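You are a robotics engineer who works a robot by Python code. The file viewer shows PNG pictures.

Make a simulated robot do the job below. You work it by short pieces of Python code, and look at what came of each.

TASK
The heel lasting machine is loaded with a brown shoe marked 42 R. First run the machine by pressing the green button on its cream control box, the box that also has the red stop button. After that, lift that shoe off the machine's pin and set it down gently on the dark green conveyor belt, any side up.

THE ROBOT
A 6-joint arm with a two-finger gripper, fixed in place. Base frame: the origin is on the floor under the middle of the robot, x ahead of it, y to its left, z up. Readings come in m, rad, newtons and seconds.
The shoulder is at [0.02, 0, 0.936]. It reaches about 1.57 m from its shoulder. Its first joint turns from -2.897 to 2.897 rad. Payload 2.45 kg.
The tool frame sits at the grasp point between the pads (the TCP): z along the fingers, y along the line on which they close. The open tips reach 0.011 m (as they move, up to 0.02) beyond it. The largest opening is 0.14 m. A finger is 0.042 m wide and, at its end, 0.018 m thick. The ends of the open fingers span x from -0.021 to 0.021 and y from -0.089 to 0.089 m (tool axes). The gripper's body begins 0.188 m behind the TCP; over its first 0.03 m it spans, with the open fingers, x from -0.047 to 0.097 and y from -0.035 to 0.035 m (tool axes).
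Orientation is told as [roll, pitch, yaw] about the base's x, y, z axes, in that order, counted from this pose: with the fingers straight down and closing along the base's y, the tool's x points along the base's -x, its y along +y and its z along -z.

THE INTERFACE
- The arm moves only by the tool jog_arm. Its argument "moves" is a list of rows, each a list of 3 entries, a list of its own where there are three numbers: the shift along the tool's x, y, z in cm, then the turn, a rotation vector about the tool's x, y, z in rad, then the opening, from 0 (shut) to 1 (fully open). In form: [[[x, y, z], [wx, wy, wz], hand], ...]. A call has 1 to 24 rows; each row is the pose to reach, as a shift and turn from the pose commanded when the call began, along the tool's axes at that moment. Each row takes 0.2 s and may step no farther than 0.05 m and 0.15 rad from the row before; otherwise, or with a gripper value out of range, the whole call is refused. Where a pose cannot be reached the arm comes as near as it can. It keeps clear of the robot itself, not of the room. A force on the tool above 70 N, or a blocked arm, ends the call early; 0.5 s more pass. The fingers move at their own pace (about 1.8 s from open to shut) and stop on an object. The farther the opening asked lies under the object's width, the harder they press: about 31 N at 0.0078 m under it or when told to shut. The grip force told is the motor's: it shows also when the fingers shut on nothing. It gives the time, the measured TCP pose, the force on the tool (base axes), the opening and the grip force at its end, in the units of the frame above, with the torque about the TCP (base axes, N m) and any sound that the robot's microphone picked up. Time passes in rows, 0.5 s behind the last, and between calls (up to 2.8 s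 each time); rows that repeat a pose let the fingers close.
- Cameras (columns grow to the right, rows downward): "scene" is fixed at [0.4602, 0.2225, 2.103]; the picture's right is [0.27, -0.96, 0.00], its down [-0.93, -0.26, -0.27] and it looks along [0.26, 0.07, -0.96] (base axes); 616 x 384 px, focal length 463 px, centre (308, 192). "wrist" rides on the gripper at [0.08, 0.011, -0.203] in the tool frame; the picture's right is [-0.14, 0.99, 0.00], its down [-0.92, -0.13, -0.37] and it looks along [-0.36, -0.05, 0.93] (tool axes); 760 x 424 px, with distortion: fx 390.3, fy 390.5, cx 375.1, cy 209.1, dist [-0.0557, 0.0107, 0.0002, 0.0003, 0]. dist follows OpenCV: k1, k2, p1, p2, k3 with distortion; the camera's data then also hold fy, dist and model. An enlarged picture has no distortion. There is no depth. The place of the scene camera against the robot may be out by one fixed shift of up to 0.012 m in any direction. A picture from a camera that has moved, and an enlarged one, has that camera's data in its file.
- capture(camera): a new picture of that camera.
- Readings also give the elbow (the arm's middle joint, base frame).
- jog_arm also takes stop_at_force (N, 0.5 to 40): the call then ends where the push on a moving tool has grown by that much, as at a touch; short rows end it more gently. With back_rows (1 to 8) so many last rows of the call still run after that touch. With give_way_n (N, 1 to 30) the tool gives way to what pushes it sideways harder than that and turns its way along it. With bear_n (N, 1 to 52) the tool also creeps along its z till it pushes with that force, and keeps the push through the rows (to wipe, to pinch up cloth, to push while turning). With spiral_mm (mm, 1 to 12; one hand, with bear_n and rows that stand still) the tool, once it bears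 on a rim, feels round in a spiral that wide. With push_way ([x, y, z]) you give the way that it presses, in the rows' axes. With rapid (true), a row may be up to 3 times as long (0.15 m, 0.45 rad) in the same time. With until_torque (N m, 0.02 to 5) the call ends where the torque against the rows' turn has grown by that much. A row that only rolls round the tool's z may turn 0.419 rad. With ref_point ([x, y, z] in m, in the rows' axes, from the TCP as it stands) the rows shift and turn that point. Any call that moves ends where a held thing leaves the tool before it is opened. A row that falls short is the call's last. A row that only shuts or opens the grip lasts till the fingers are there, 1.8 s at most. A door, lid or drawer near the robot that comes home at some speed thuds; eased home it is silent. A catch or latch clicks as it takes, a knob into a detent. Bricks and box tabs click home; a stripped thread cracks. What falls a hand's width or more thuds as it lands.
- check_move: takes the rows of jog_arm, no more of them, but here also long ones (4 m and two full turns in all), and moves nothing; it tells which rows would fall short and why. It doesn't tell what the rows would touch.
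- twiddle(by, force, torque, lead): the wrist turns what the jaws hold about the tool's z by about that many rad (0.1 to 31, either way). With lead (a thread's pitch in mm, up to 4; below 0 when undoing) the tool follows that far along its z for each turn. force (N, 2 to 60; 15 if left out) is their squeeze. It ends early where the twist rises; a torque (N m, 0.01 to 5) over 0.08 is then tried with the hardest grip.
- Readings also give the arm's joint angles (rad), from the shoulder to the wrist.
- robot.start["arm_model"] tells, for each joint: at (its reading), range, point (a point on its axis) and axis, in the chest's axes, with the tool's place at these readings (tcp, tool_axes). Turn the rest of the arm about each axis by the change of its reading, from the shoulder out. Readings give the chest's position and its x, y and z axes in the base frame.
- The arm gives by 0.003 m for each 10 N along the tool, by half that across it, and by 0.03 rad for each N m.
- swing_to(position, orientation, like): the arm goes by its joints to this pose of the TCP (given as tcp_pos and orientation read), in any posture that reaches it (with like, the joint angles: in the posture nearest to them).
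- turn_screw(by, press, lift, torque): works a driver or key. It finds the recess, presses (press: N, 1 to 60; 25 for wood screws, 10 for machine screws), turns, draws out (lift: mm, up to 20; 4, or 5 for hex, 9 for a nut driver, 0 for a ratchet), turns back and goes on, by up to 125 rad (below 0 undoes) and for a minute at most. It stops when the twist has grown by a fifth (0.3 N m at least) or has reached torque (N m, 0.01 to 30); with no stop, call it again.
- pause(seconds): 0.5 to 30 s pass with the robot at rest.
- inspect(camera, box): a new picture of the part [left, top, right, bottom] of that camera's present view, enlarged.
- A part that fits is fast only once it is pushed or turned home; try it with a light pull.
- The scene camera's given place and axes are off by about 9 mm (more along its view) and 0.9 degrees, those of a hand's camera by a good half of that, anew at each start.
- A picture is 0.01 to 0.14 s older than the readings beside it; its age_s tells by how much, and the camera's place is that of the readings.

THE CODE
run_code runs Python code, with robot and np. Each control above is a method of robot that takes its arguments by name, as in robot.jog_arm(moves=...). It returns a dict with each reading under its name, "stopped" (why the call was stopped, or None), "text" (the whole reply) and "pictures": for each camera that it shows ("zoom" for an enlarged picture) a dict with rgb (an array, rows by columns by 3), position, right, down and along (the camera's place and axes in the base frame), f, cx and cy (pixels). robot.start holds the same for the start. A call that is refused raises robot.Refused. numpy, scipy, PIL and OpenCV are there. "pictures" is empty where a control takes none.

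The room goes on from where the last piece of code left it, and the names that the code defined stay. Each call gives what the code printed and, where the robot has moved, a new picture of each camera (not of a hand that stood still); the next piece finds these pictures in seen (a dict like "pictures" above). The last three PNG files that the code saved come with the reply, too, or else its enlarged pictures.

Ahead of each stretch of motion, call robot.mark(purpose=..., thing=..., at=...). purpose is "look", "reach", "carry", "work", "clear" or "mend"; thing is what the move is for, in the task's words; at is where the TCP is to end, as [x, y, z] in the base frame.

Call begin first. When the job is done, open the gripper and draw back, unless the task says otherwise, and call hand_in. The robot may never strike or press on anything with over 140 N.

Request:
begin()

```text
The code runs in /workdir/runs/start0.
t: 0.0
tcp_pos: [0.7551, 0.1184, 1.1388]
orientation: [0.0, 0.0, 0.0]
force: [-0.8, -0.8, -0.6]
ft_torque: [0.01, 0.0, 0.04]
finger_gap: 0.1398
grasp_force: 0.1
joint angles: [-0.161, 0.237, 0.0, 1.689, 0.0, 1.215, 0.159]
elbow: [0.2298, 0.033, 1.6058]
chest position: [0.0005, 0.0002, 0.9364]
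chest axes: [[1.0, -0.0004, -0.0001], [0.0004, 1.0, 0.0], [0.0001, 0.0, 1.0]]
at 0 s; pictures: scene, wrist
```

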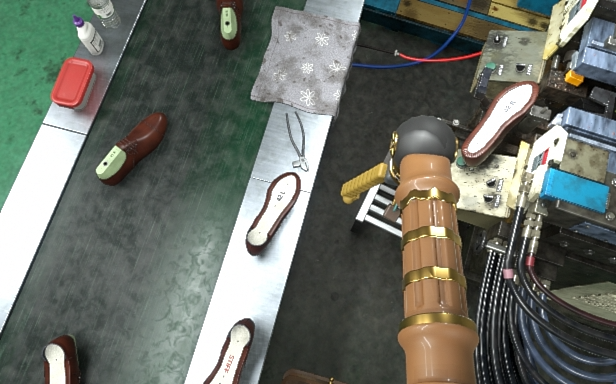

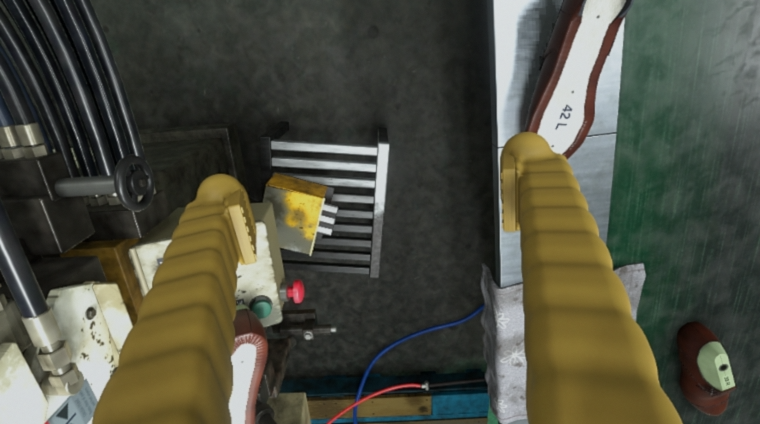

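```python
print(robot.start.keys())
for k,v in robot.start.items():
    if k!='pictures': print(k,v)
for k,v in robot.start['pictures'].items():
    print(k,{a:b for a,b in v.items() if a!='rgb'})
r=robot.inspect(camera='scene',box=[420,60,580,220])
r=robot.inspect(camera='wrist',box=[170,230,390,424])
r=robot.inspect(camera='scene',box=[330,0,616,260])
```

```text
dict_keys(['stopped', 'text', 't', 'tcp_pos', 'orientation', 'force', 'ft_torque', 'finger_gap', 'grasp_force', 'joint angles', 'elbow', 'chest position', 'chest axes', 'pictures', 'arm_model'])
stopped None
text t: 0.0
tcp_pos: [0.7551, 0.1184, 1.1388]
orientation: [0.0, 0.0, 0.0]
force: [-0.8, -0.8, -0.6]
ft_torque: [0.01, 0.0, 0.04]
finger_gap: 0.1398
grasp_force: 0.1
joint angles: [-0.161, 0.237, 0.0, 1.689, 0.0, 1.215, 0.159]
elbow: [0.2298, 0.033, 1.6058]
chest position: [0.0005, 0.0002, 0.9364]
chest axes: [[1.0, -0.0004, -0.0001], [0.0004, 1.0, 0.0], [0.0001, 0.0, 1.0]]
t 0.0
tcp_pos [0.7551, 0.1184, 1.1388]
orientation [0.0, 0.0, 0.0]
force [-0.8, -0.8, -0.6]
ft_torque [0.01, 0.0, 0.04]
finger_gap 0.1398
grasp_force 0.1
joint angles [-0.161, 0.237, 0.0, 1.689, 0.0, 1.215, 0.159]
elbow [0.2298, 0.033, 1.6058]
chest position [0.0005, 0.0002, 0.9364]
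chest axes [[1.0, -0.0004, -0.0001], [0.0004, 1.0, 0.0], [0.0001, 0.0, 1.0]]
arm_model {'at': [-0.16022, 0.23719, 0.0, 1.68878, 0.00035, 1.2144, 0.159], 'range': [[-2.86234, 2.86234], [-1.46608, 2.05949], [0.0, 0.0], [0.03491, 2.56563], [-2.86234, 2.86234], [-2.00713, 2.00713], [-3.00197, 3.00197]], 'point': [[0.0199, 0.0, -0.2169], [0.0199, 0.0, 0.0003], [0.0686, 0.0078, 0.2044], [0.2284, 0.0336, 0.6694], [0.4078, 0.0626, 0.6533], [0.754, 0.1185, 0.5233], [0.7541, 0.1186, 0.4533]], 'axis': [[0.0001, 0.0, -1.0], [-0.1595, 0.9872, 0.0], [0.0, 0.0, 0.0], [-0.1595, 0.9872, 0.0], [0.9257, 0.1495, -0.3476], [-0.1593, 0.9872, 0.0004], [0.0014, 0.0006, -1.0]], 'slides': [False, False, False, False, False, False, False], 'tcp': [0.7544, 0.1187, 0.2033], 'tool_axes': [[-1.0, -0.0009, -0.0014], [-0.0009, 1.0, 0.0006], [0.0014, 0.0006, -1.0]]}
scene {'position': array([0.4602, 0.2225, 2.103 ]), 'right': array([ 0.269 , -0.9631,  0.    ]), 'down': array([-0.9269, -0.2589, -0.2718]), 'along': array([ 0.2618,  0.0731, -0.9624]), 'f': 463.0, 'cx': 308.0, 'cy': 192.0, 'age_s': 0.035}
wrist {'position': array([0.6725, 0.1298, 1.3428]), 'right': array([0.1366, 0.9907, 0.0018]), 'down': array([ 0.9202, -0.1275,  0.3701]), 'along': array([ 0.3669, -0.0488, -0.929 ]), 'f': 390.3, 'cx': 375.1, 'cy': 209.1, 'fy': 390.5, 'dist': array([-0.0557,  0.0107,  0.0002,  0.0003,  0.    ]), 'model': 'radial', 'age_s': 0.04}
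at 0 s; pictures: 002_zoom.png, 003_zoom.png, 004_zoom.png
```

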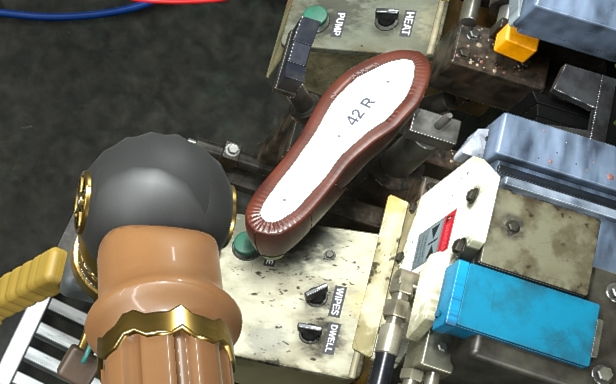

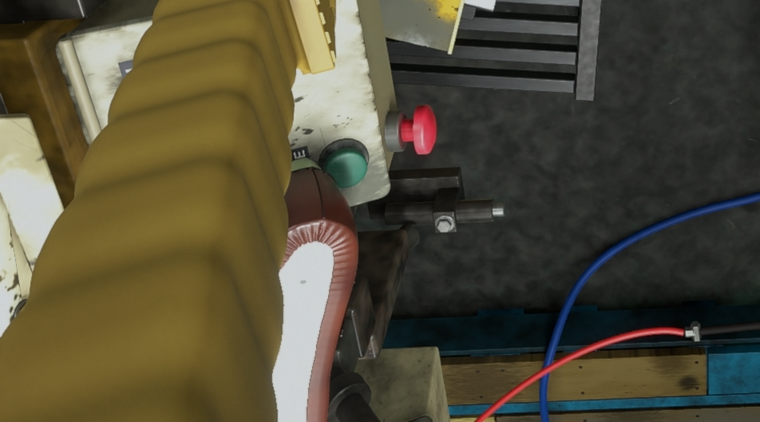

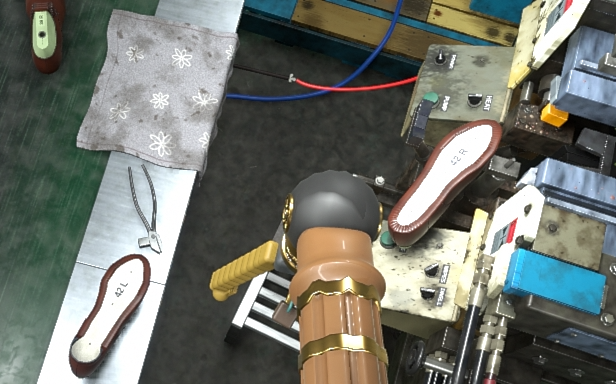

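```python
import cv2
from PIL import Image
from scipy.spatial.transform import Rotation as R
S0=robot.start['pictures']['scene']; W0=robot.start['pictures']['wrist']
def ray(p,u,v):
    if 'dist' in p and p.get('dist') is not None and np.any(p['dist']):
        K=np.array([[p['f'],0,p['cx']],[0,p.get('fy',p['f']),p['cy']],[0,0,1]])
        x,y=cv2.undistortPoints(np.array([[[u,v]]],float),K,np.array(p['dist'],float))[0,0]
    else:
        x=(u-p['cx'])/p['f']; y=(v-p['cy'])/p.get('fy',p['f'])
    d=np.array(p['right'])*x+np.array(p['down'])*y+np.array(p['along'])
    return np.array(p['position'],float),d/np.linalg.norm(d)
def tri(*rays):
    A=np.zeros((3,3));b=np.zeros(3)
    for o,d in rays:
        M=np.eye(3)-np.outer(d,d);A+=M;b+=M@o
    X=np.linalg.solve(A,b)
    return X,[float(np.linalg.norm(np.cross(X-o,d))) for o,d in rays]
def proj(p,X):
    d=np.array(X)-p['position']
    x=d@p['right']/(d@p['along']);y=d@p['down']/(d@p['along'])
    if 'dist' in p and p.get('dist') is not None:
        k1,k2,p1,p2,k3=p['dist'];r2=x*x+y*y;s=1+k1*r2+k2*r2*r2
        x,y=x*s+2*p1*x*y+p2*(r2+2*x*x),y*s+p1*(r2+2*y*y)+2*p2*x*y
    return np.array([p['f']*x+p['cx'],p.get('fy',p['f'])*y+p['cy']])
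def atz(p,u,v,z):
    o,d=ray(p,u,v);return o+d*(z-o[2])/d[2]
def zoom(cam,box):
    r=robot.inspect(camera=cam,box=box);p=r['pictures']['zoom'];return p
zs=zoom('scene',[440,110,543,174])
zw=zoom('wrist',[215,275,342,346])
zs2=zoom('scene',[440,70,560,175])
for z in (zs,zw,zs2): print({a:b for a,b in z.items() if a!='rgb'},z['rgb'].shape)
```

```text
{'position': array([0.4602, 0.2225, 2.103 ]), 'right': array([ 0.269 , -0.9631,  0.    ]), 'down': array([-0.9269, -0.2589, -0.2718]), 'along': array([ 0.2618,  0.0731, -0.9624]), 'f': 2769.2, 'cx': -789.4, 'cy': 491.0, 'age_s': 0.035} (384, 616, 3)
{'position': array([0.6725, 0.1298, 1.3428]), 'right': array([0.1366, 0.9907, 0.0018]), 'down': array([ 0.9202, -0.1275,  0.3701]), 'along': array([ 0.3669, -0.0488, -0.929 ]), 'f': 2251.2, 'cx': 944.7, 'cy': -380.7, 'age_s': 0.04} (422, 760, 3)
{'position': array([0.4602, 0.2225, 2.103 ]), 'right': array([ 0.269 , -0.9631,  0.    ]), 'down': array([-0.9269, -0.2589, -0.2718]), 'along': array([ 0.2618,  0.0731, -0.9624]), 'f': 1693.4, 'cx': -394.2, 'cy': 446.2, 'age_s': 0.035} (384, 616, 3)
at 0 s; pictures: 005_zoom.png, 006_zoom.png, 007_zoom.png
```

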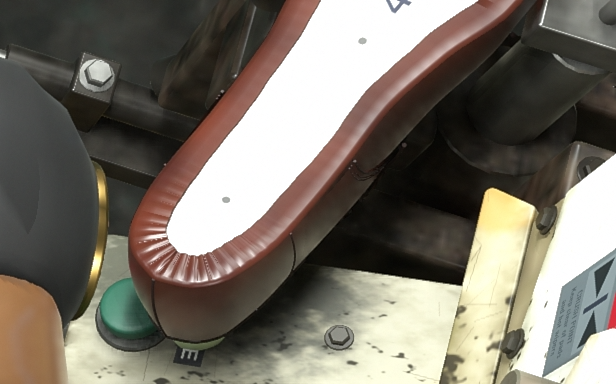

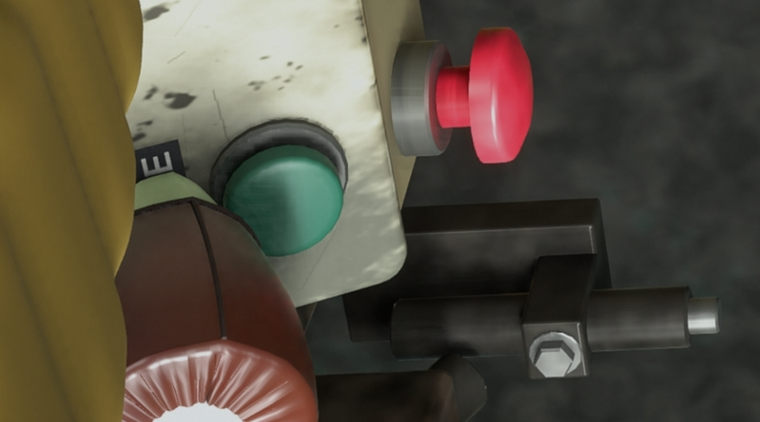

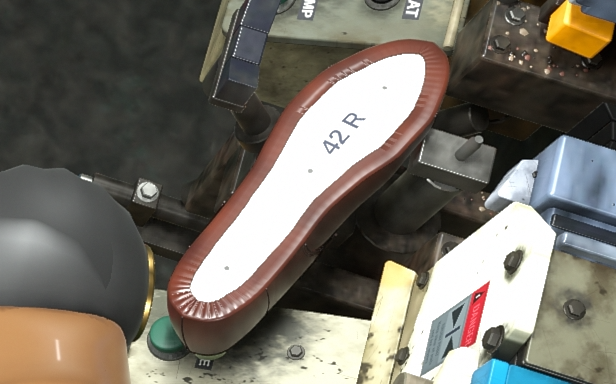

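```python
print('button',tri(ray(zs,131,310),ray(zw,284,200)))
print('bolt',tri(ray(zs,97,72),ray(zw,553,362)))
print('heel seam top',tri(ray(zs,153,279),ray(zw,224,340)))
zw2=zoom('wrist',[200,330,327,424])
print({a:b for a,b in zw2.items() if a!='rgb'})
zw3=zoom('wrist',[490,0,680,170])
zs3=zoom('scene',[220,160,330,270])
```

```text
button (array([ 0.99765267, -0.08122454,  0.86530189]), [0.00306300387855678, 0.003063003878556944])
bolt (array([ 1.2257246 , -0.09012846,  0.65466507]), [0.0048699647118839355, 0.004869964711884068])
heel seam top (array([ 0.98261025, -0.07040638,  0.93871281]), [0.0033653035725153446, 0.0033653035725152215])
{'position': array([0.6725, 0.1298, 1.3428]), 'right': array([0.1366, 0.9907, 0.0018]), 'down': array([ 0.9202, -0.1275,  0.3701]), 'along': array([ 0.3669, -0.0488, -0.929 ]), 'f': 1660.8, 'cx': 865.9, 'cy': -517.4, 'age_s': 0.04}
at 0 s; pictures: 008_zoom.png, 009_zoom.png, 010_zoom.png
```

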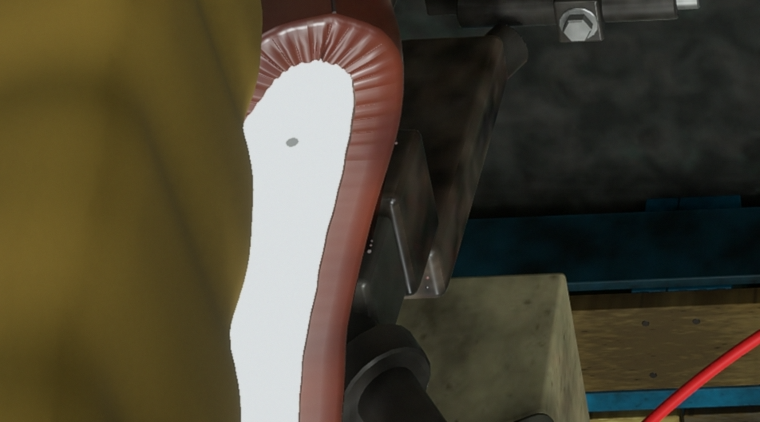

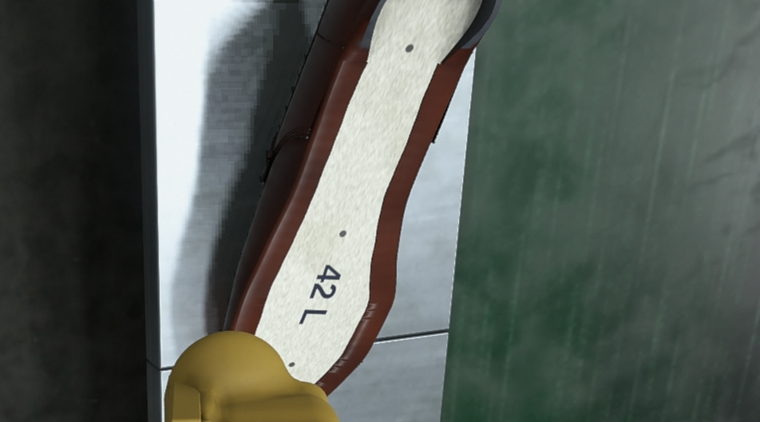

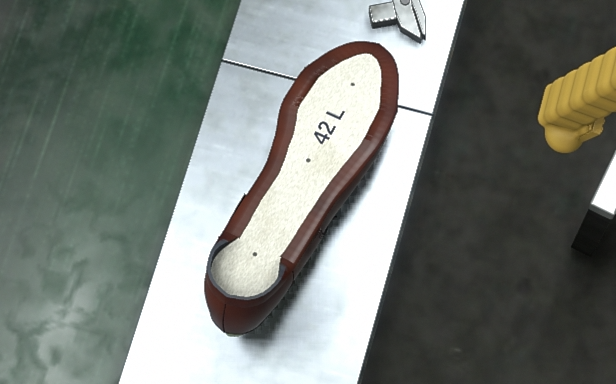

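```python
za=zoom('scene',[460,0,616,110])
zb=zoom('scene',[450,110,616,260])
zc=zoom('wrist',[0,130,330,424])
```

```text
at 0 s; pictures: 011_zoom.png, 012_zoom.png, 013_zoom.png
```

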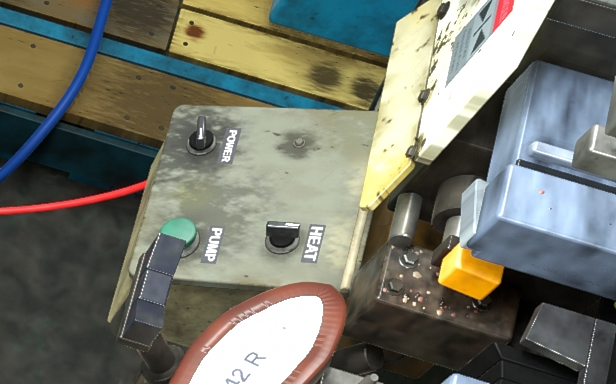

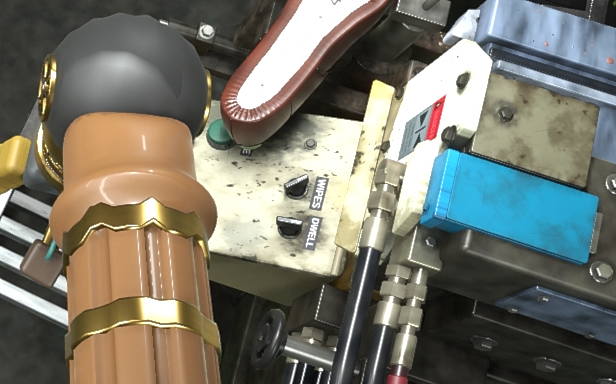

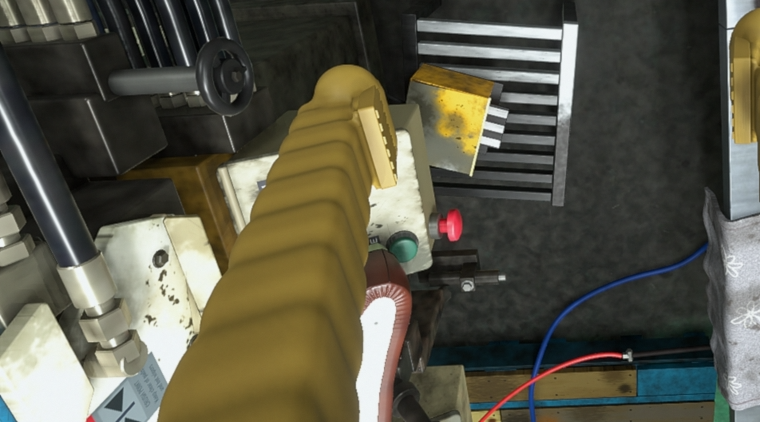

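```python
zd=zoom('scene',[330,130,450,250])
ze=zoom('wrist',[240,110,420,300])
zf=zoom('scene',[0,0,400,384])
```

```text
at 0 s; pictures: 014_zoom.png, 015_zoom.png, 016_zoom.png
```

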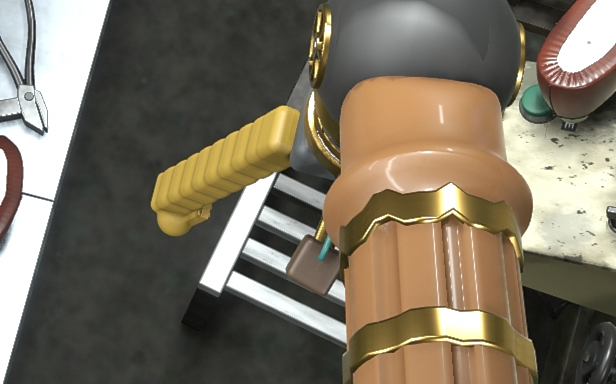

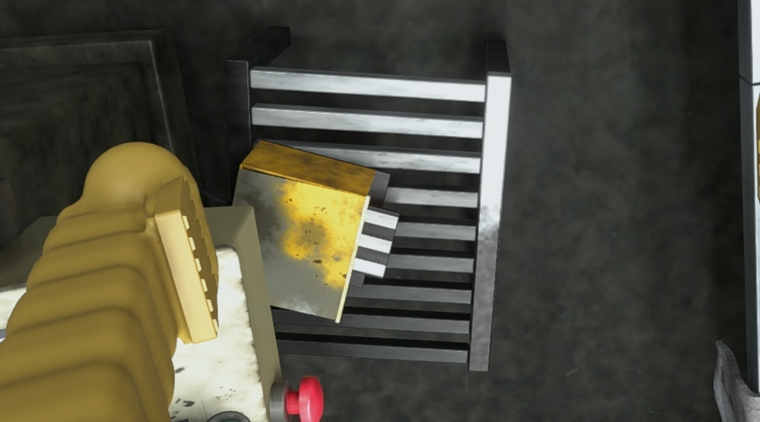

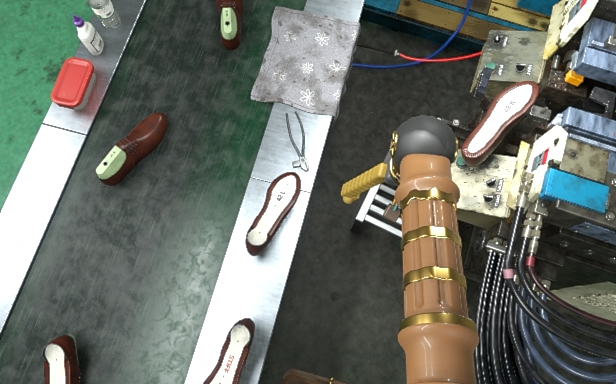

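```python
zg=zoom('scene',[200,0,420,120])
zh=zoom('wrist',[400,240,760,424])
```

```text
at 0 s; pictures: 017_zoom.png, 018_zoom.png
```

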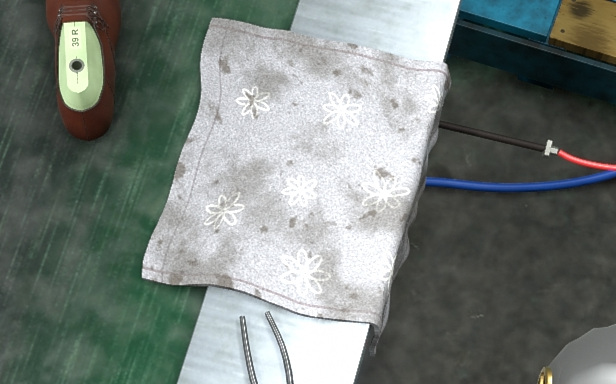

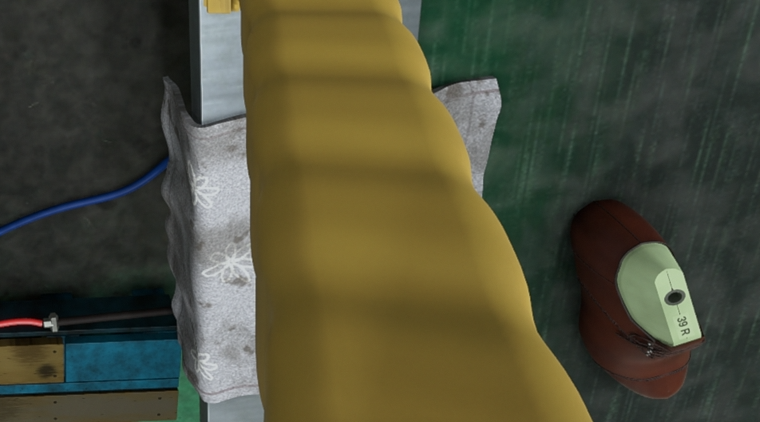

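```python
from scipy.optimize import least_squares
def nrm(p,u,v):
    if 'dist' in p and p.get('dist') is not None and np.any(p['dist']):
        K=np.array([[p['f'],0,p['cx']],[0,p.get('fy',p['f']),p['cy']],[0,0,1]])
        return cv2.undistortPoints(np.array([[[u,v]]],float),K,np.array(p['dist'],float))[0,0]
    return np.array([(u-p['cx'])/p['f'],(v-p['cy'])/p.get('fy',p['f'])])
def isscene(p): return abs(p['position'][2]-2.103)<1e-3
def campose(p,c):
    M=np.array([p['right'],p['down'],p['along']],float).T
    U,_,Vt=np.linalg.svd(M);M=U@Vt
    d=c[:6] if isscene(p) else c[6:12]
    return np.array(p['position'])+M@d[:3], M@R.from_rotvec(d[3:]).as_matrix()
OBS={}
def add(name,*obs):
    OBS.setdefault(name,[]).extend(obs)
ZP={}
def BA(verbose=True):
    names=[n for n in OBS if len(OBS[n])>=2]
    X0=np.array([tri(*[ray(*o[:3]) for o in OBS[n]])[0] for n in names])
    pre={n:[(o[0],nrm(*o[:3]),(o[3] if len(o)>3 else 1.5)/o[0]['f']) for o in OBS[n]] for n in names}
    def res(x,split=False):
        c=x[:12];out=[c[:2]/0.007,c[2:3]/0.010,c[3:6]/0.010,c[6:9]/0.004,c[9:12]/0.006];per={}
        for i,n in enumerate(names):
            X=x[12+3*i:15+3*i];rr=[]
            for p,xy,s in pre[n]:
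                o,M=campose(p,c);q=M.T@(X-o)
                sig=np.hypot(s,0.0004 if isscene(p) else 0.001)
                rr.append((q[:2]/q[2]-xy)/sig)
            if n in ZP: rr.append([(X[2]-ZP[n][0])/ZP[n][1]])
            per[n]=np.concatenate(rr);out+=rr
        return per if split else np.concatenate(out)
    s=least_squares(res,np.r_[np.zeros(12),X0.ravel()],loss='soft_l1',f_scale=2.0,x_scale=0.01)
    C=np.linalg.pinv(s.jac.T@s.jac);sd=np.sqrt(np.diag(C));per=res(s.x,True)
    global CAL,PTS
    CAL=s.x[:12];PTS={n:s.x[12+3*i:15+3*i] for i,n in enumerate(names)}
    if verbose:
        print('cal',CAL.round(4),'\nsd',sd[:12].round(4))
        for i,n in enumerate(names): print(f'{n:12s}',PTS[n].round(4),sd[12+3*i:15+3*i].round(4),np.abs(per[n]).max().round(1))
def cray(p,u,v):
    o,M=campose(p,CAL);d=M@np.r_[nrm(p,u,v),1];return o,d/np.linalg.norm(d)
def catz(p,u,v,z):
    o,d=cray(p,u,v);return o+d*(z-o[2])/d[2]
def cproj(p,X):
    o,M=campose(p,CAL);q=dict(p);q.update(position=o,right=M[:,0],down=M[:,1],along=M[:,2]);return proj(q,X)
add('button',(zs,131,310,3),(zw,284,200,3))
add('bolt',(zs,97,72),(zw,553,362,2))
add('heelseam',(zs,153,279,3),(zw,224,340,3))
add('nail1',(zs,226,200),(zw2,292,142))
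add('L1',(zs3,255,254),(zw3,409,48))
add('L2',(zs3,308,160),(zw3,343,233))
add('L3',(zs3,352,84),(zw3,291,364))
add('seamA',(zs3,222,61),(zw3,448,331))
add('seamB',(zs3,432,113),(zw3,160,369))
add('stool',(zd,199,285,2),(ze,510,73,2))
add('stoolfoot',(zd,181,321,3),(ze,505,42,3)); ZP['stoolfoot']=(0,0.003)
add('hose',(zg,550,148,2),(zh,52,322,2))
add('hole39',(zg,77,66),(zh,675,297))
add('clothc',(zg,142,277,2),(zh,496,78,2))
add('flower',(zg,384,191,3),(zh,233,264,3))
BA()
```

```text
cal [ 0.0019  0.001  -0.0007  0.0013  0.0032  0.0063  0.0007  0.0001  0.
  0.0007 -0.0001 -0.0023] 
sd [0.006  0.0053 0.0098 0.0049 0.005  0.0061 0.0038 0.0038 0.004  0.0053
 0.0052 0.0054]
button       [ 1.0083 -0.091   0.8464] [0.0107 0.0082 0.0155] 0.2
bolt         [ 1.2375 -0.0988  0.6374] [0.0137 0.0083 0.018 ] 0.1
heelseam     [ 0.9912 -0.0789  0.9246] [0.0097 0.0075 0.0128] 0.0
nail1        [ 1.0368 -0.1038  0.9268] [0.0095 0.0073 0.0112] 0.0
L1           [0.6621 0.4146 0.8123] [0.0051 0.007  0.0114] 0.2
L2           [0.7551 0.3991 0.7843] [0.0055 0.0071 0.0125] 0.1
L3           [0.8385 0.3858 0.7514] [0.0063 0.0071 0.0135] 0.1
seamA        [0.8411 0.5104 0.7091] [0.0064 0.0082 0.0127] 0.6
seamB        [0.8434 0.3146 0.7048] [0.0068 0.0068 0.0171] 0.5
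stool        [0.9001 0.1378 0.2841] [0.0203 0.0074 0.0848] 0.0
stoolfoot    [ 0.9111  0.1377 -0.    ] [0.0089 0.0089 0.003 ] 0.1
hose         [1.4965 0.1544 0.5648] [0.0183 0.0075 0.0202] 0.2
hole39       [1.3067 0.7229 0.7889] [0.0113 0.0103 0.0114] 0.1
clothc       [1.1047 0.5915 0.7032] [0.0095 0.0094 0.0134] 0.0
flower       [1.285  0.3414 0.7146] [0.0146 0.0077 0.0171] 0.2
at 0 s; pictures: none, as the robot has not moved
```

```python
zi=zoom('scene',[470,75,573,139])
zj=zoom('scene',[430,130,533,194])
for z in (0.80,0.85,0.9,0.95):
    print(z,'pin',catz(zs2,478,140,z).round(3),'block',catz(zs2,455,160,z).round(3),'rest',catz(zs2,245,60,z).round(3),'n2',catz(zs2,310,171,z).round(3),'n3',catz(zs2,384,88,z).round(3),'pump',catz(za,178,232,z).round(3))
print(tri(cray(zw,193,203),cray(zs,165,336)))
```

```text
0.8 pin [ 1.27  -0.324  0.8  ] block [ 1.246 -0.308  0.8  ] rest [ 1.292 -0.122  0.8  ] n2 [ 1.204 -0.192  0.8  ] n3 [ 1.297 -0.241  0.8  ] pump [ 1.369 -0.134  0.8  ]
0.85 pin [ 1.239 -0.303  0.85 ] block [ 1.216 -0.288  0.85 ] rest [ 1.261 -0.109  0.85 ] n2 [ 1.176 -0.176  0.85 ] n3 [ 1.265 -0.223  0.85 ] pump [ 1.334 -0.121  0.85 ]
0.9 pin [ 1.208 -0.282  0.9  ] block [ 1.186 -0.267  0.9  ] rest [ 1.229 -0.096  0.9  ] n2 [ 1.147 -0.16   0.9  ] n3 [ 1.233 -0.205  0.9  ] pump [ 1.299 -0.107  0.9  ]
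0.95 pin [ 1.177 -0.262  0.95 ] block [ 1.156 -0.247  0.95 ] rest [ 1.197 -0.083  0.95 ] n2 [ 1.118 -0.144  0.95 ] n3 [ 1.201 -0.188  0.95 ] pump [ 1.264 -0.094  0.95 ]
(array([ 0.98826584, -0.10219713,  0.8725561 ]), [0.00029996951167104606, 0.0002999695116712735])
at 0 s; pictures: 019_zoom.png, 020_zoom.png
```

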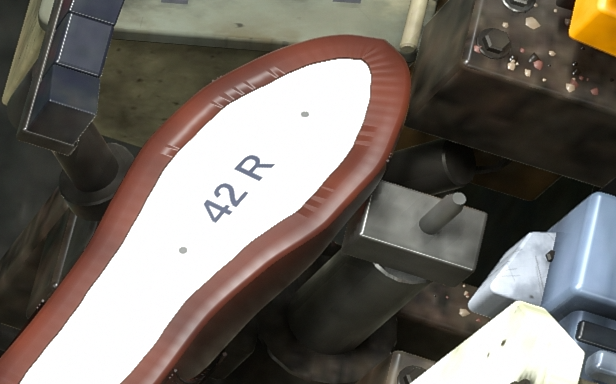

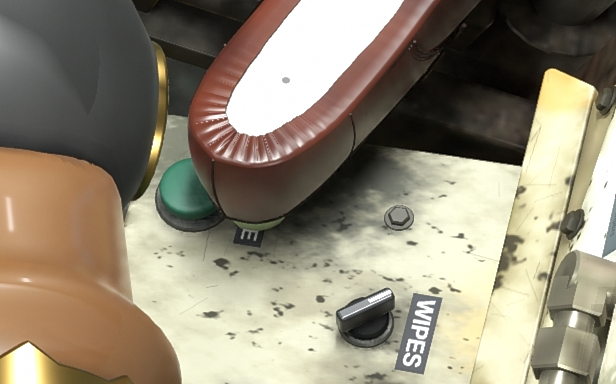

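```python
r=robot.pause(seconds=1.0);print(r['text'])
zk=zoom('scene',[440,70,560,175])
print(np.abs(zk['rgb'].astype(float)-zs2['rgb']).mean())
zl=zoom('wrist',[170,230,390,424])
```

```text
t: 1.0
tcp_pos: [0.7551, 0.1184, 1.1388]
orientation: [0.0, 0.0, 0.0]
force: [0.5, -0.7, -0.2]
mean force: [0.07, 0.0, 0.06]
ft_torque: [0.03, -0.02, -0.02]
finger_gap: 0.1398
grasp_force: 0.0
joint angles: [-0.161, 0.237, 0.0, 1.689, 0.0, 1.215, 0.159]
elbow: [0.2298, 0.033, 1.6058]
chest position: [0.0005, 0.0002, 0.9364]
chest axes: [[1.0, -0.0004, -0.0001], [0.0004, 1.0, 0.0], [0.0001, 0.0, 1.0]]
0.8111387310606061
at 1 s; pictures: scene, wrist, 022_zoom.png, 023_zoom.png
```

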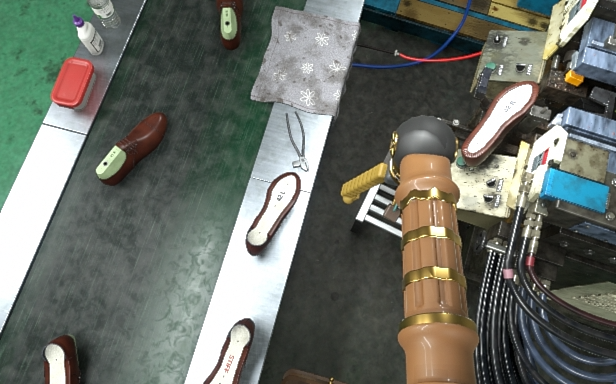

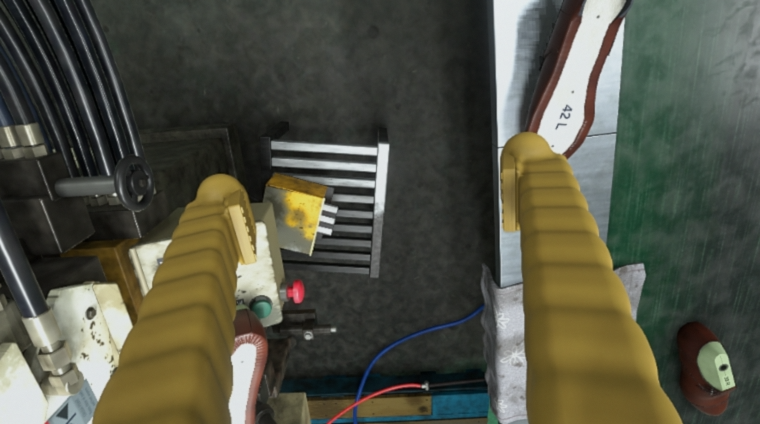

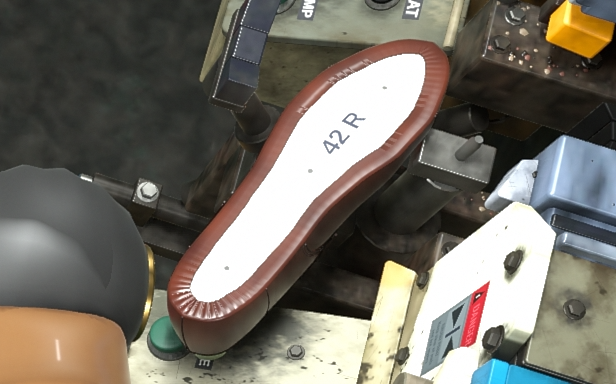

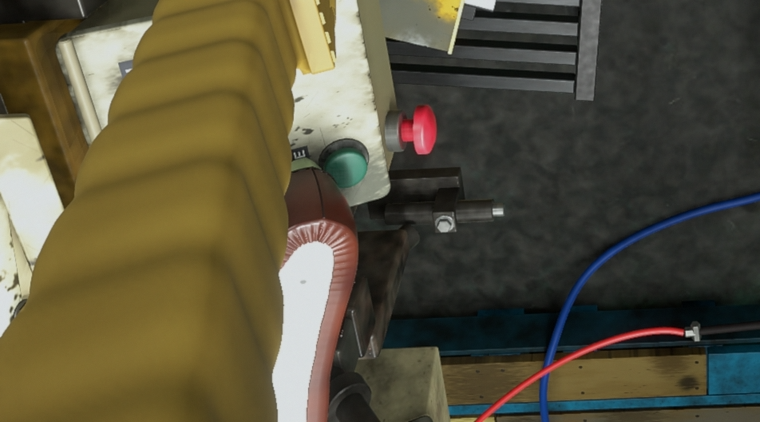

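```python
zm=zoom('scene',[500,125,603,225])
zn=zoom('wrist',[0,240,200,424])
```

```text
at 1 s; pictures: 025_zoom.png, 026_zoom.png
```

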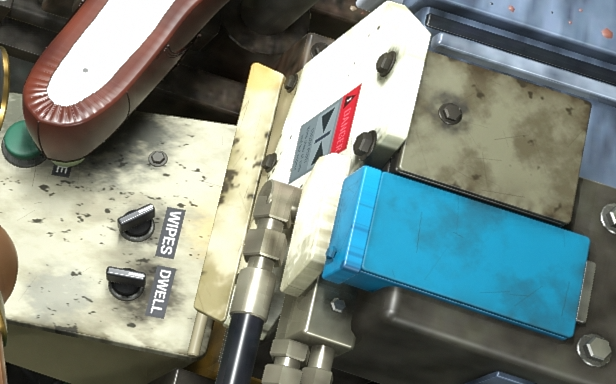

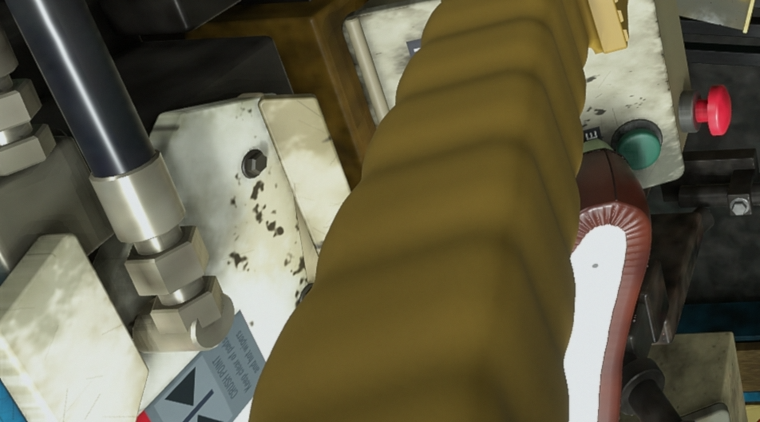

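```python
def T(*obs):
    X,e=tri(*[cray(*o) for o in obs]);return X.round(4),np.round(e,4)
print('hose end',T((zm,247,312),(zn,124,172)))
print('elbow fit',T((zm,282,198),(zn,200,320)))
print('sign red corner',T((zm,346,153),(zn,143,413)))
print('guard bolt',T((zm,269,160),(zn,308,292)))
print('guard corner',T((zm,195,305),(zn,316,97)))
print('white plate corner',T((zm,283,292),(zn,72,236)))
print('box corner',T((zm,203,356),(zn,344,22)))
print('E',T((zj,249,236),(zw,156,163)))
print('last top',T((zj,262,228),(zw,160,175)))
print('red', [catz(zw,500,95,z).round(3) for z in (0.78,0.8,0.82)])
print('box corner far/front', [catz(zw,403,272,z).round(3) for z in (0.82,0.83,0.84)])
```

```text
hose end (array([ 0.8325, -0.1782,  1.0841]), array([0.0007, 0.0007]))
elbow fit (array([ 0.9128, -0.1919,  1.0756]), array([0.0002, 0.0002]))
sign red corner (array([ 0.9445, -0.2191,  1.0911]), array([0.0003, 0.0003]))
guard bolt (array([ 0.9639, -0.2078,  1.0093]), array([0.0023, 0.0023]))
guard corner (array([ 0.8667, -0.186 ,  0.9789]), array([0.0007, 0.0007]))
white plate corner (array([ 0.845 , -0.19  ,  1.1009]), array([0.0005, 0.0005]))
box corner (array([ 0.8669, -0.231 ,  0.8839]), array([0.0003, 0.0003]))
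E (array([ 0.9936, -0.1225,  0.8443]), array([0.0003, 0.0003]))
last top (array([ 1.0073, -0.1317,  0.8277]), array([0.0015, 0.0015]))
red [array([ 1.026, -0.049,  0.78 ]), array([ 1.013, -0.042,  0.8  ]), array([ 1.001, -0.036,  0.82 ])]
box corner far/front [array([ 1.055, -0.075,  0.82 ]), array([ 1.047, -0.071,  0.83 ]), array([ 1.04 , -0.067,  0.84 ])]
at 1 s; pictures: none, as the robot has not moved
```

```python
zo=zoom('scene',[85,105,180,195])
zp=zoom('scene',[20,310,280,384])
zq=zoom('wrist',[660,315,760,420])
```

```text
at 1 s; pictures: 027_zoom.png, 028_zoom.png, 029_zoom.png
```

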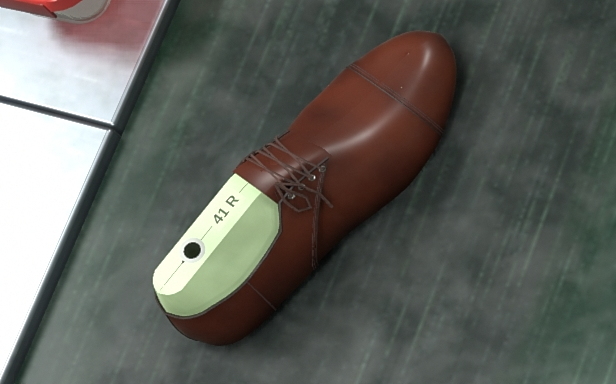

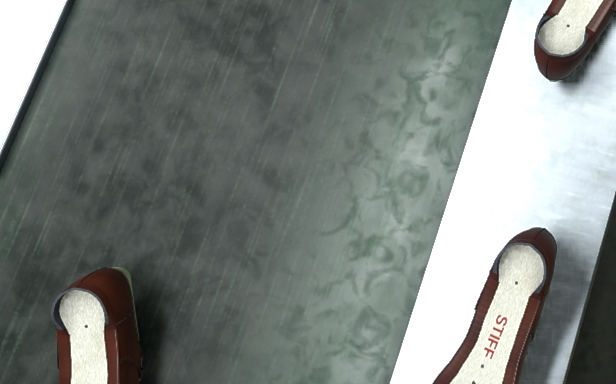

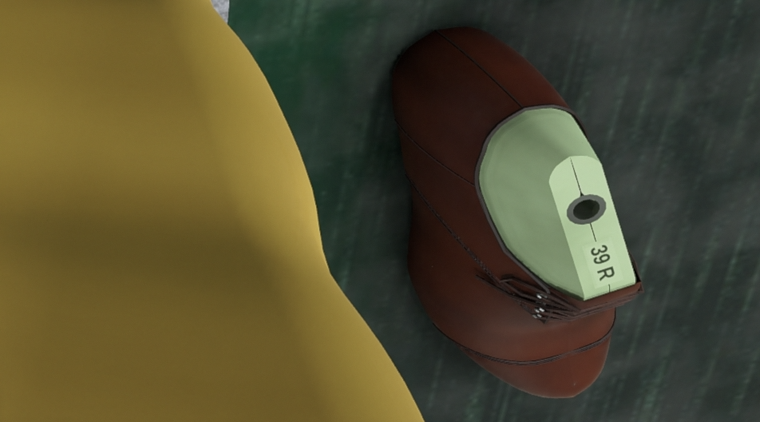

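```python
R0=np.diag([-1.,1,-1])
def rpy2R(o): return R.from_euler('xyz',o).as_matrix()@R0
def R2rpy(M): return R.from_matrix(M@R0.T).as_euler('xyz')
def unit(v): v=np.array(v,float);return v/np.linalg.norm(v)
def frame(z,x):
    z=unit(z);x=np.array(x,float);x=unit(x-z*(x@z));return np.c_[x,np.cross(z,x),z]
CUR={'p':np.array(robot.start['tcp_pos']),'R':rpy2R(robot.start['orientation']),'g':1.0}
Rw=R0.T@np.array([W0['right'],W0['down'],W0['along']]).T; pw=R0.T@(W0['position']-CUR['p'])
def vcam(p,M):
    C=M@Rw;q={k:v for k,v in W0.items() if k!='rgb'}
    q.update(position=np.array(p)+M@pw,right=C[:,0],down=C[:,1],along=C[:,2]);return q
def torows(poses):
    rows=[]
    for p,M,g in poses:
        rows.append([(CUR['R'].T@(np.array(p)-CUR['p'])*100).round(3).tolist(),R.from_matrix(CUR['R'].T@M).as_rotvec().round(5).tolist(),float(np.clip(g,0,1))])
    return rows
def path(wps,step=0.035,rstep=0.11,n=None,ease=True,smooth=0):
    P=[CUR['p']]+[np.array(w[0],float) for w in wps];Ms=[CUR['R']]+[w[1] for w in wps];G=[CUR['g']]+[w[2] for w in wps]
    L=[max(np.linalg.norm(P[i+1]-P[i])/step,R.from_matrix(Ms[i].T@Ms[i+1]).magnitude()/rstep,1e-6) for i in range(len(wps))]
    cum=np.r_[0,np.cumsum(L)];tot=cum[-1]
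    if n is None: n=int(np.ceil(tot))+(2 if ease else 0)
    w=np.ones(n)
    if ease and n>=5: w[0]=w[-1]=0.35;w[1]=w[-2]=0.75
    ss=np.cumsum(w)/w.sum()*tot
    def at(s):
        s=np.clip(s,0,tot);i=min(np.searchsorted(cum,s,side='right')-1,len(L)-1);f=(s-cum[i])/L[i]
        return P[i]+(P[i+1]-P[i])*f,Ms[i]@R.from_rotvec(R.from_matrix(Ms[i].T@Ms[i+1]).as_rotvec()*f).as_matrix(),G[i]+(G[i+1]-G[i])*f
    out=[]
    for s in ss:
        p,M,g=at(s)
        if smooth:
            h=min(smooth,s,tot-s);p=np.mean([at(s+d)[0] for d in np.linspace(-h,h,9)],0)
        out.append((p,M,g))
    return out
LAST={}
def run(poses,**kw):
    r=robot.jog_arm(moves=torows(poses),**kw);LAST.update(r)
    if r['stopped']:
        CUR.update(p=np.array(r['tcp_pos']),R=rpy2R(r['orientation']),g=poses[-1][2])
    else: CUR.update(p=np.array(poses[-1][0]),R=poses[-1][1],g=poses[-1][2])
    print(r['text']);return r
def chk(poses): print(robot.check_move(moves=torows(poses))['text'])
guess={'pin':(1.17,-0.258,0.96),'hold':(1.17,-0.232,1.12),'rest':(1.17,-0.073,0.99),'nail1':PTS['nail1'],'button':PTS['button'],'toe':(1.235,-0.21,0.94)}
nb=unit([0,0.35,0.94])
M1=frame(-unit([-0.1,0.38,0.92]),[-0.85,0.53,0]);p1=np.array([0.96,0.02,1.14])
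print(R2rpy(M1))
for k,v in guess.items(): print(k,proj(vcam(p1,M1),v).round())
ps=path([(p1,M1,1.0)]);print(len(ps));chk(ps)
```

```text
[-0.29670806 -0.27783154 -0.47388315]
pin [352. 298.]
hold [330. 400.]
rest [456. 281.]
nail1 [380. 181.]
button [388. 127.]
toe [405. 306.]
9
every row is in reach
at 1 s; pictures: scene, wrist
```

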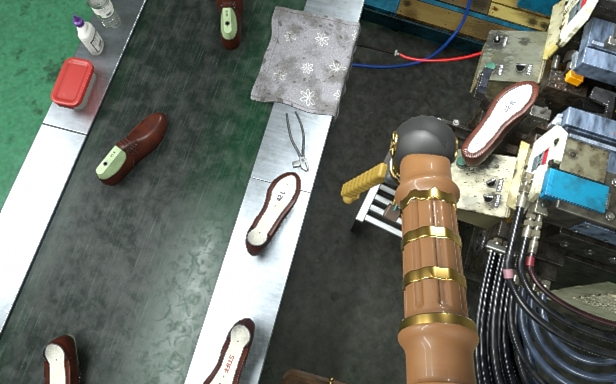

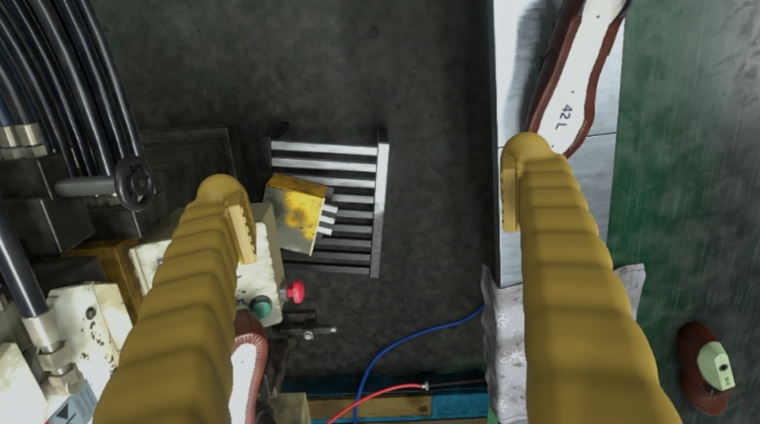

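```python
robot.mark(purpose='reach',thing='brown shoe 42 R',at=p1.tolist())
r=run(ps)
W1=r['pictures']['wrist']
a1=zoom('wrist',[250,90,510,260])
a2=zoom('wrist',[250,240,520,424])
a3=zoom('wrist',[300,255,427,326])
```

```text
t: 3.2
tcp_pos: [0.9589, 0.0204, 1.1389]
orientation: [-0.297, -0.274, -0.469]
force: [0.4, -1.8, -0.2]
ft_torque: [0.0, 0.02, -0.02]
finger_gap: 0.1398
grasp_force: 0.0
joint angles: [-0.154, 0.496, 0.0, 1.335, -0.415, 1.292, 0.777]
elbow: [0.3919, 0.0577, 1.5293]
joints allow a turn about the tool's z of: [2.094, -3.665]
chest position: [0.0005, 0.0002, 0.9364]
chest axes: [[1.0, -0.0004, -0.0001], [0.0004, 1.0, 0.0], [0.0001, 0.0, 1.0]]
Traceback (most recent call last):
  File "code14", line 3, in <module>
    W1=r['pictures']['wrist']
       ~~~~~~~~~~~~~^^^^^^^^^
KeyError: 'wrist'
at 3 s; pictures: scene, wrist
```

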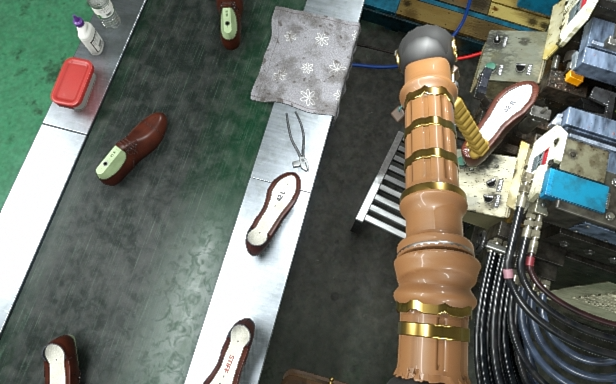

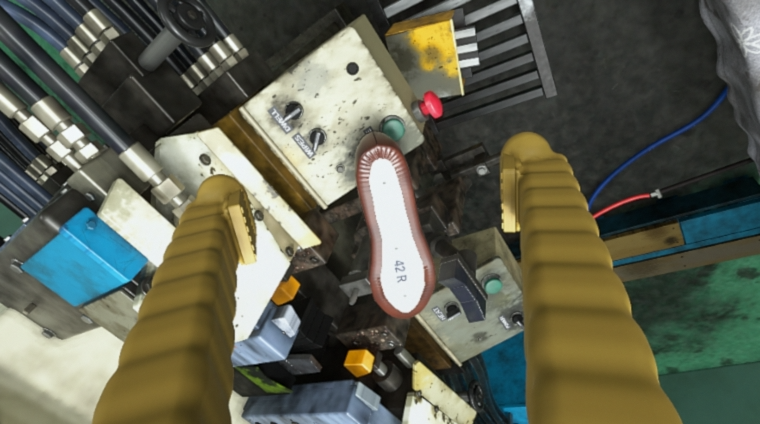

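```python
W1=seen['wrist']
a1=zoom('wrist',[280,90,480,220])
a2=zoom('wrist',[235,230,530,424])
a3=zoom('wrist',[320,235,500,335])
```

```text
at 3 s; pictures: 034_zoom.png, 035_zoom.png, 036_zoom.png
```

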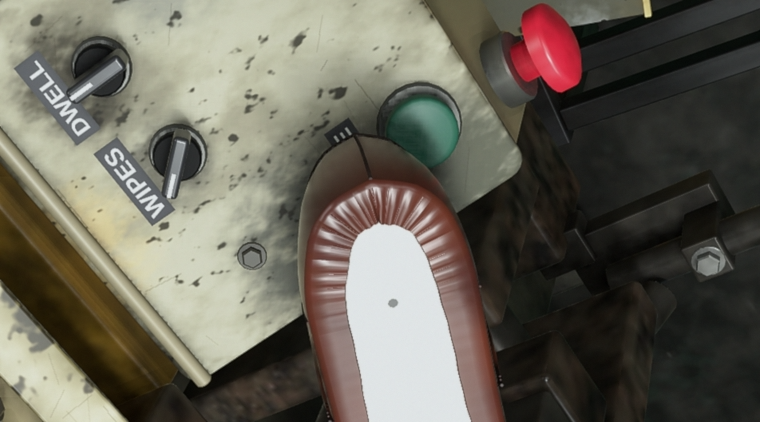

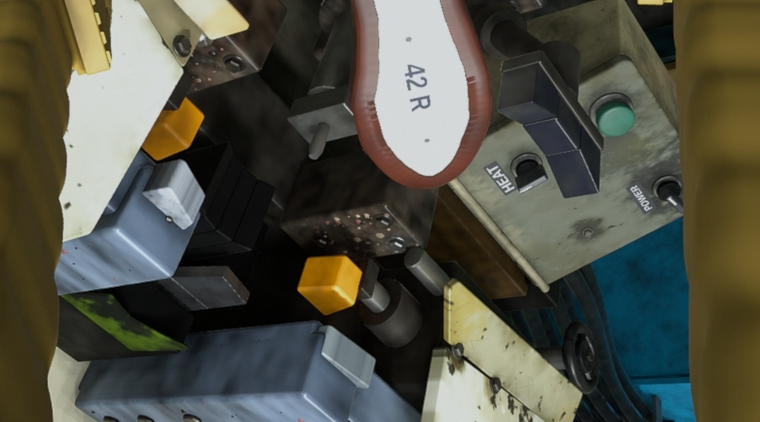

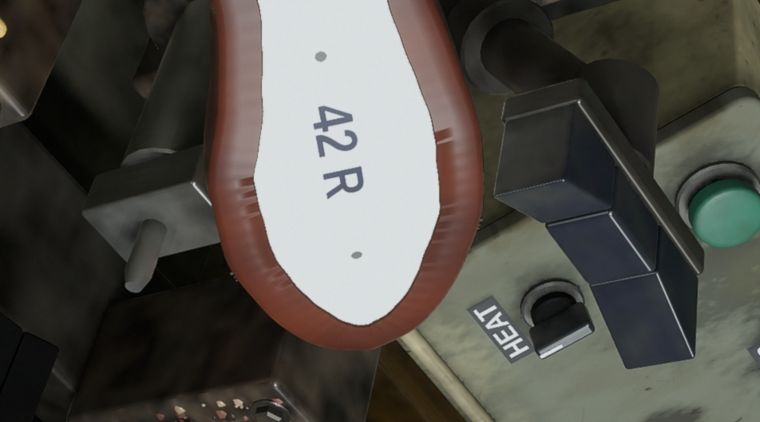

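```python
add('button',(a1,423,131,3))
add('bolt',(a1,708,262,2))
add('heelseam',(a1,371,180,3))
add('nail1',(a1,393,303))
add('nail2',(zi,183,250),(a3,321,56))
add('nail3',(zi,305,114),(a3,357,255))
add('pintip',(zi,459,199,2),(a3,133,286,2))
add('pinbase',(zi,430,225,3),(a3,152,229,3))
add('blockA',(zi,477,268,2),(a3,83,212,2))
add('boxbolt',(zj,399,216,2),(a1,252,257,2))
add('pump',(za,177,231,3),(a3,724,213,3))
add('boltG',(za,299,143,2),(a2,588,233,2))
add('yellowF',(za,473,272,4),(a2,326,290,4))
add('Elab',(zj,249,236,3),(zw,156,163,3),(a1,343,132,3))
add('hose',(W1,657,194,1))
BA()
b1=zoom('scene',[462,55,565,119])
b2=zoom('wrist',[410,245,537,330])
b3=zoom('wrist',[225,255,400,424])
```

```text
cal [ 0.0029  0.0015 -0.0052  0.0048  0.0033  0.0024  0.0007  0.0017  0.0029
 -0.0037  0.001  -0.0046] 
sd [0.0053 0.0048 0.0081 0.0043 0.0044 0.0044 0.0034 0.0035 0.0027 0.0046
 0.0043 0.0042]
button       [ 1.0214 -0.0955  0.8345] [0.0043 0.0039 0.0086] 0.6
bolt         [ 1.2513 -0.101   0.6283] [0.0074 0.0053 0.0127] 0.3
heelseam     [ 1.0019 -0.0824  0.9166] [0.0038 0.0036 0.0072] 0.2
nail1        [ 1.0476 -0.107   0.9201] [0.0038 0.0037 0.0068] 0.3
L1           [0.6662 0.4151 0.808 ] [0.0044 0.0061 0.0099] 0.1
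L2           [0.7598 0.3998 0.7805] [0.0046 0.0061 0.0111] 0.2
L3           [0.8438 0.3866 0.7477] [0.0052 0.0061 0.0121] 0.1
seamA        [0.8465 0.5123 0.7043] [0.0055 0.0074 0.0114] 0.5
seamB        [0.8488 0.3149 0.7019] [0.0056 0.0056 0.0153] 0.6
stool        [0.9064 0.1375 0.2869] [0.0188 0.0059 0.0793] 0.0
stoolfoot    [ 0.9191  0.1373 -0.    ] [0.0078 0.007  0.003 ] 0.2
hose         [1.5116 0.1556 0.5591] [0.0149 0.0062 0.0179] 0.7
hole39       [1.3153 0.7287 0.785 ] [0.0097 0.0093 0.0098] 0.1
clothc       [1.1121 0.5953 0.6983] [0.0084 0.0087 0.0121] 0.0
flower       [1.2952 0.344  0.7099] [0.0128 0.0071 0.0159] 0.2
nail2        [ 1.1352 -0.1504  0.9352] [0.0043 0.0044 0.0069] 0.0
nail3        [ 1.214  -0.1917  0.9443] [0.0047 0.0048 0.0068] 0.1
pintip       [ 1.1734 -0.2558  0.9699] [0.0043 0.0049 0.0067] 0.0
pinbase      [ 1.1722 -0.2549  0.9452] [0.0046 0.0053 0.0073] 0.0
blockA       [ 1.1592 -0.2811  0.9395] [0.0042 0.0051 0.0071] 0.6
boxbolt      [ 1.0221 -0.1866  0.8615] [0.0037 0.0042 0.008 ] 0.1
pump         [ 1.3493 -0.1249  0.8395] [0.0101 0.0067 0.0114] 0.9
boltG        [ 1.454  -0.2075  0.8602] [0.0087 0.0065 0.0096] 0.2
yellowF      [ 1.2532 -0.2963  1.0174] [0.0069 0.007  0.0083] 0.5
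Elab         [ 1.0037 -0.1256  0.8365] [0.0041 0.0039 0.0084] 0.7
at 3 s; pictures: 037_zoom.png, 038_zoom.png, 039_zoom.png
```

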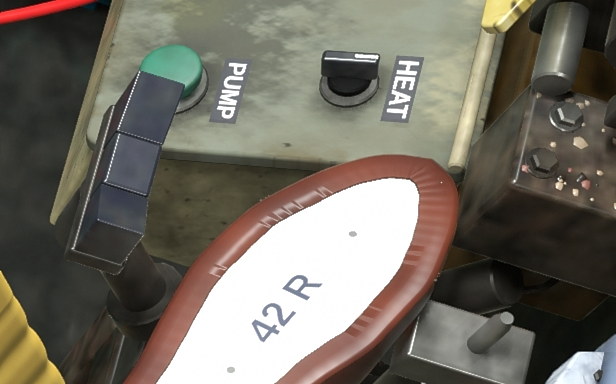

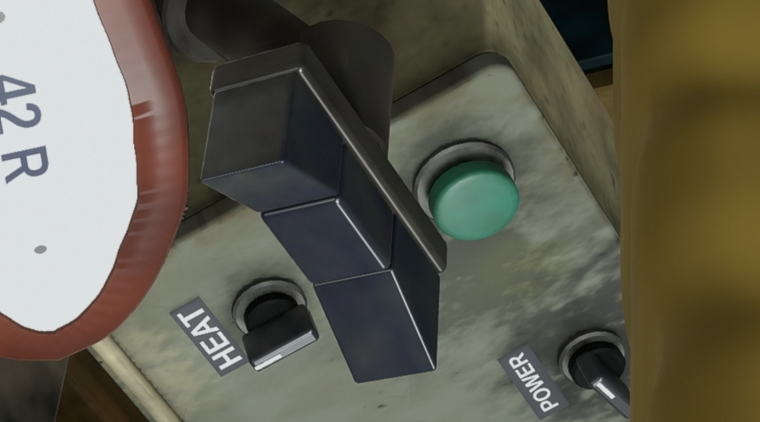

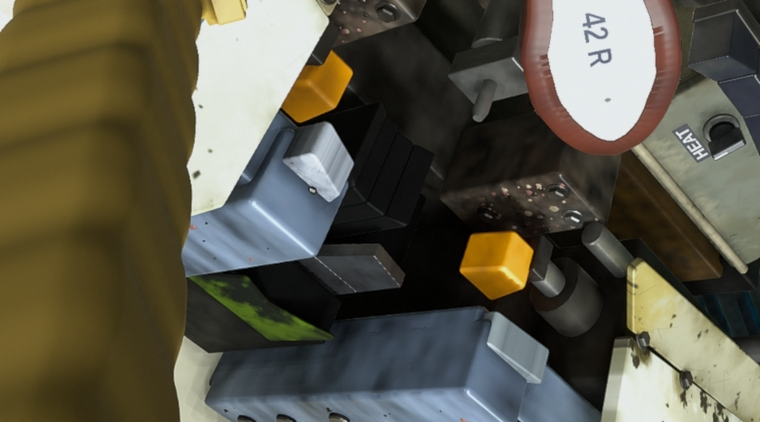

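```python
for i,(s,w) in enumerate([((98,222),(283,162)),((145,234),(202,180)),((104,185),(336,199)),((148,197),(262,213)),((117,132),(390,270)),((163,144),(314,285)),((140,72),(436,370)),((184,83),(358,382))]):
    add(f'rest{i}',(b1,*s,2),(b2,*w,2))
BA(False)
for k in PTS:
    if k.startswith(('rest','pin','nail','block')): print(k,PTS[k].round(4))
b4=zoom('scene',[500,20,616,160])
b5=zoom('wrist',[325,255,400,320])
b6=zoom('scene',[513,92,616,156])
```

```text
nail1 [ 1.0474 -0.107   0.9207]
nail2 [ 1.1352 -0.1506  0.9356]
nail3 [ 1.2143 -0.1921  0.9444]
pintip [ 1.1737 -0.2563  0.97  ]
pinbase [ 1.1724 -0.2554  0.9454]
blockA [ 1.1594 -0.2816  0.9396]
rest0 [ 1.148  -0.0592  1.0101]
rest1 [ 1.1482 -0.0811  1.0081]
rest2 [ 1.1728 -0.0612  1.0005]
rest3 [ 1.1737 -0.0822  0.9974]
rest4 [ 1.2003 -0.0627  1.0003]
rest5 [ 1.2012 -0.0844  0.9981]
rest6 [ 1.2266 -0.065   1.0102]
rest7 [ 1.2263 -0.0858  1.0091]
at 3 s; pictures: 040_zoom.png, 041_zoom.png, 042_zoom.png
```

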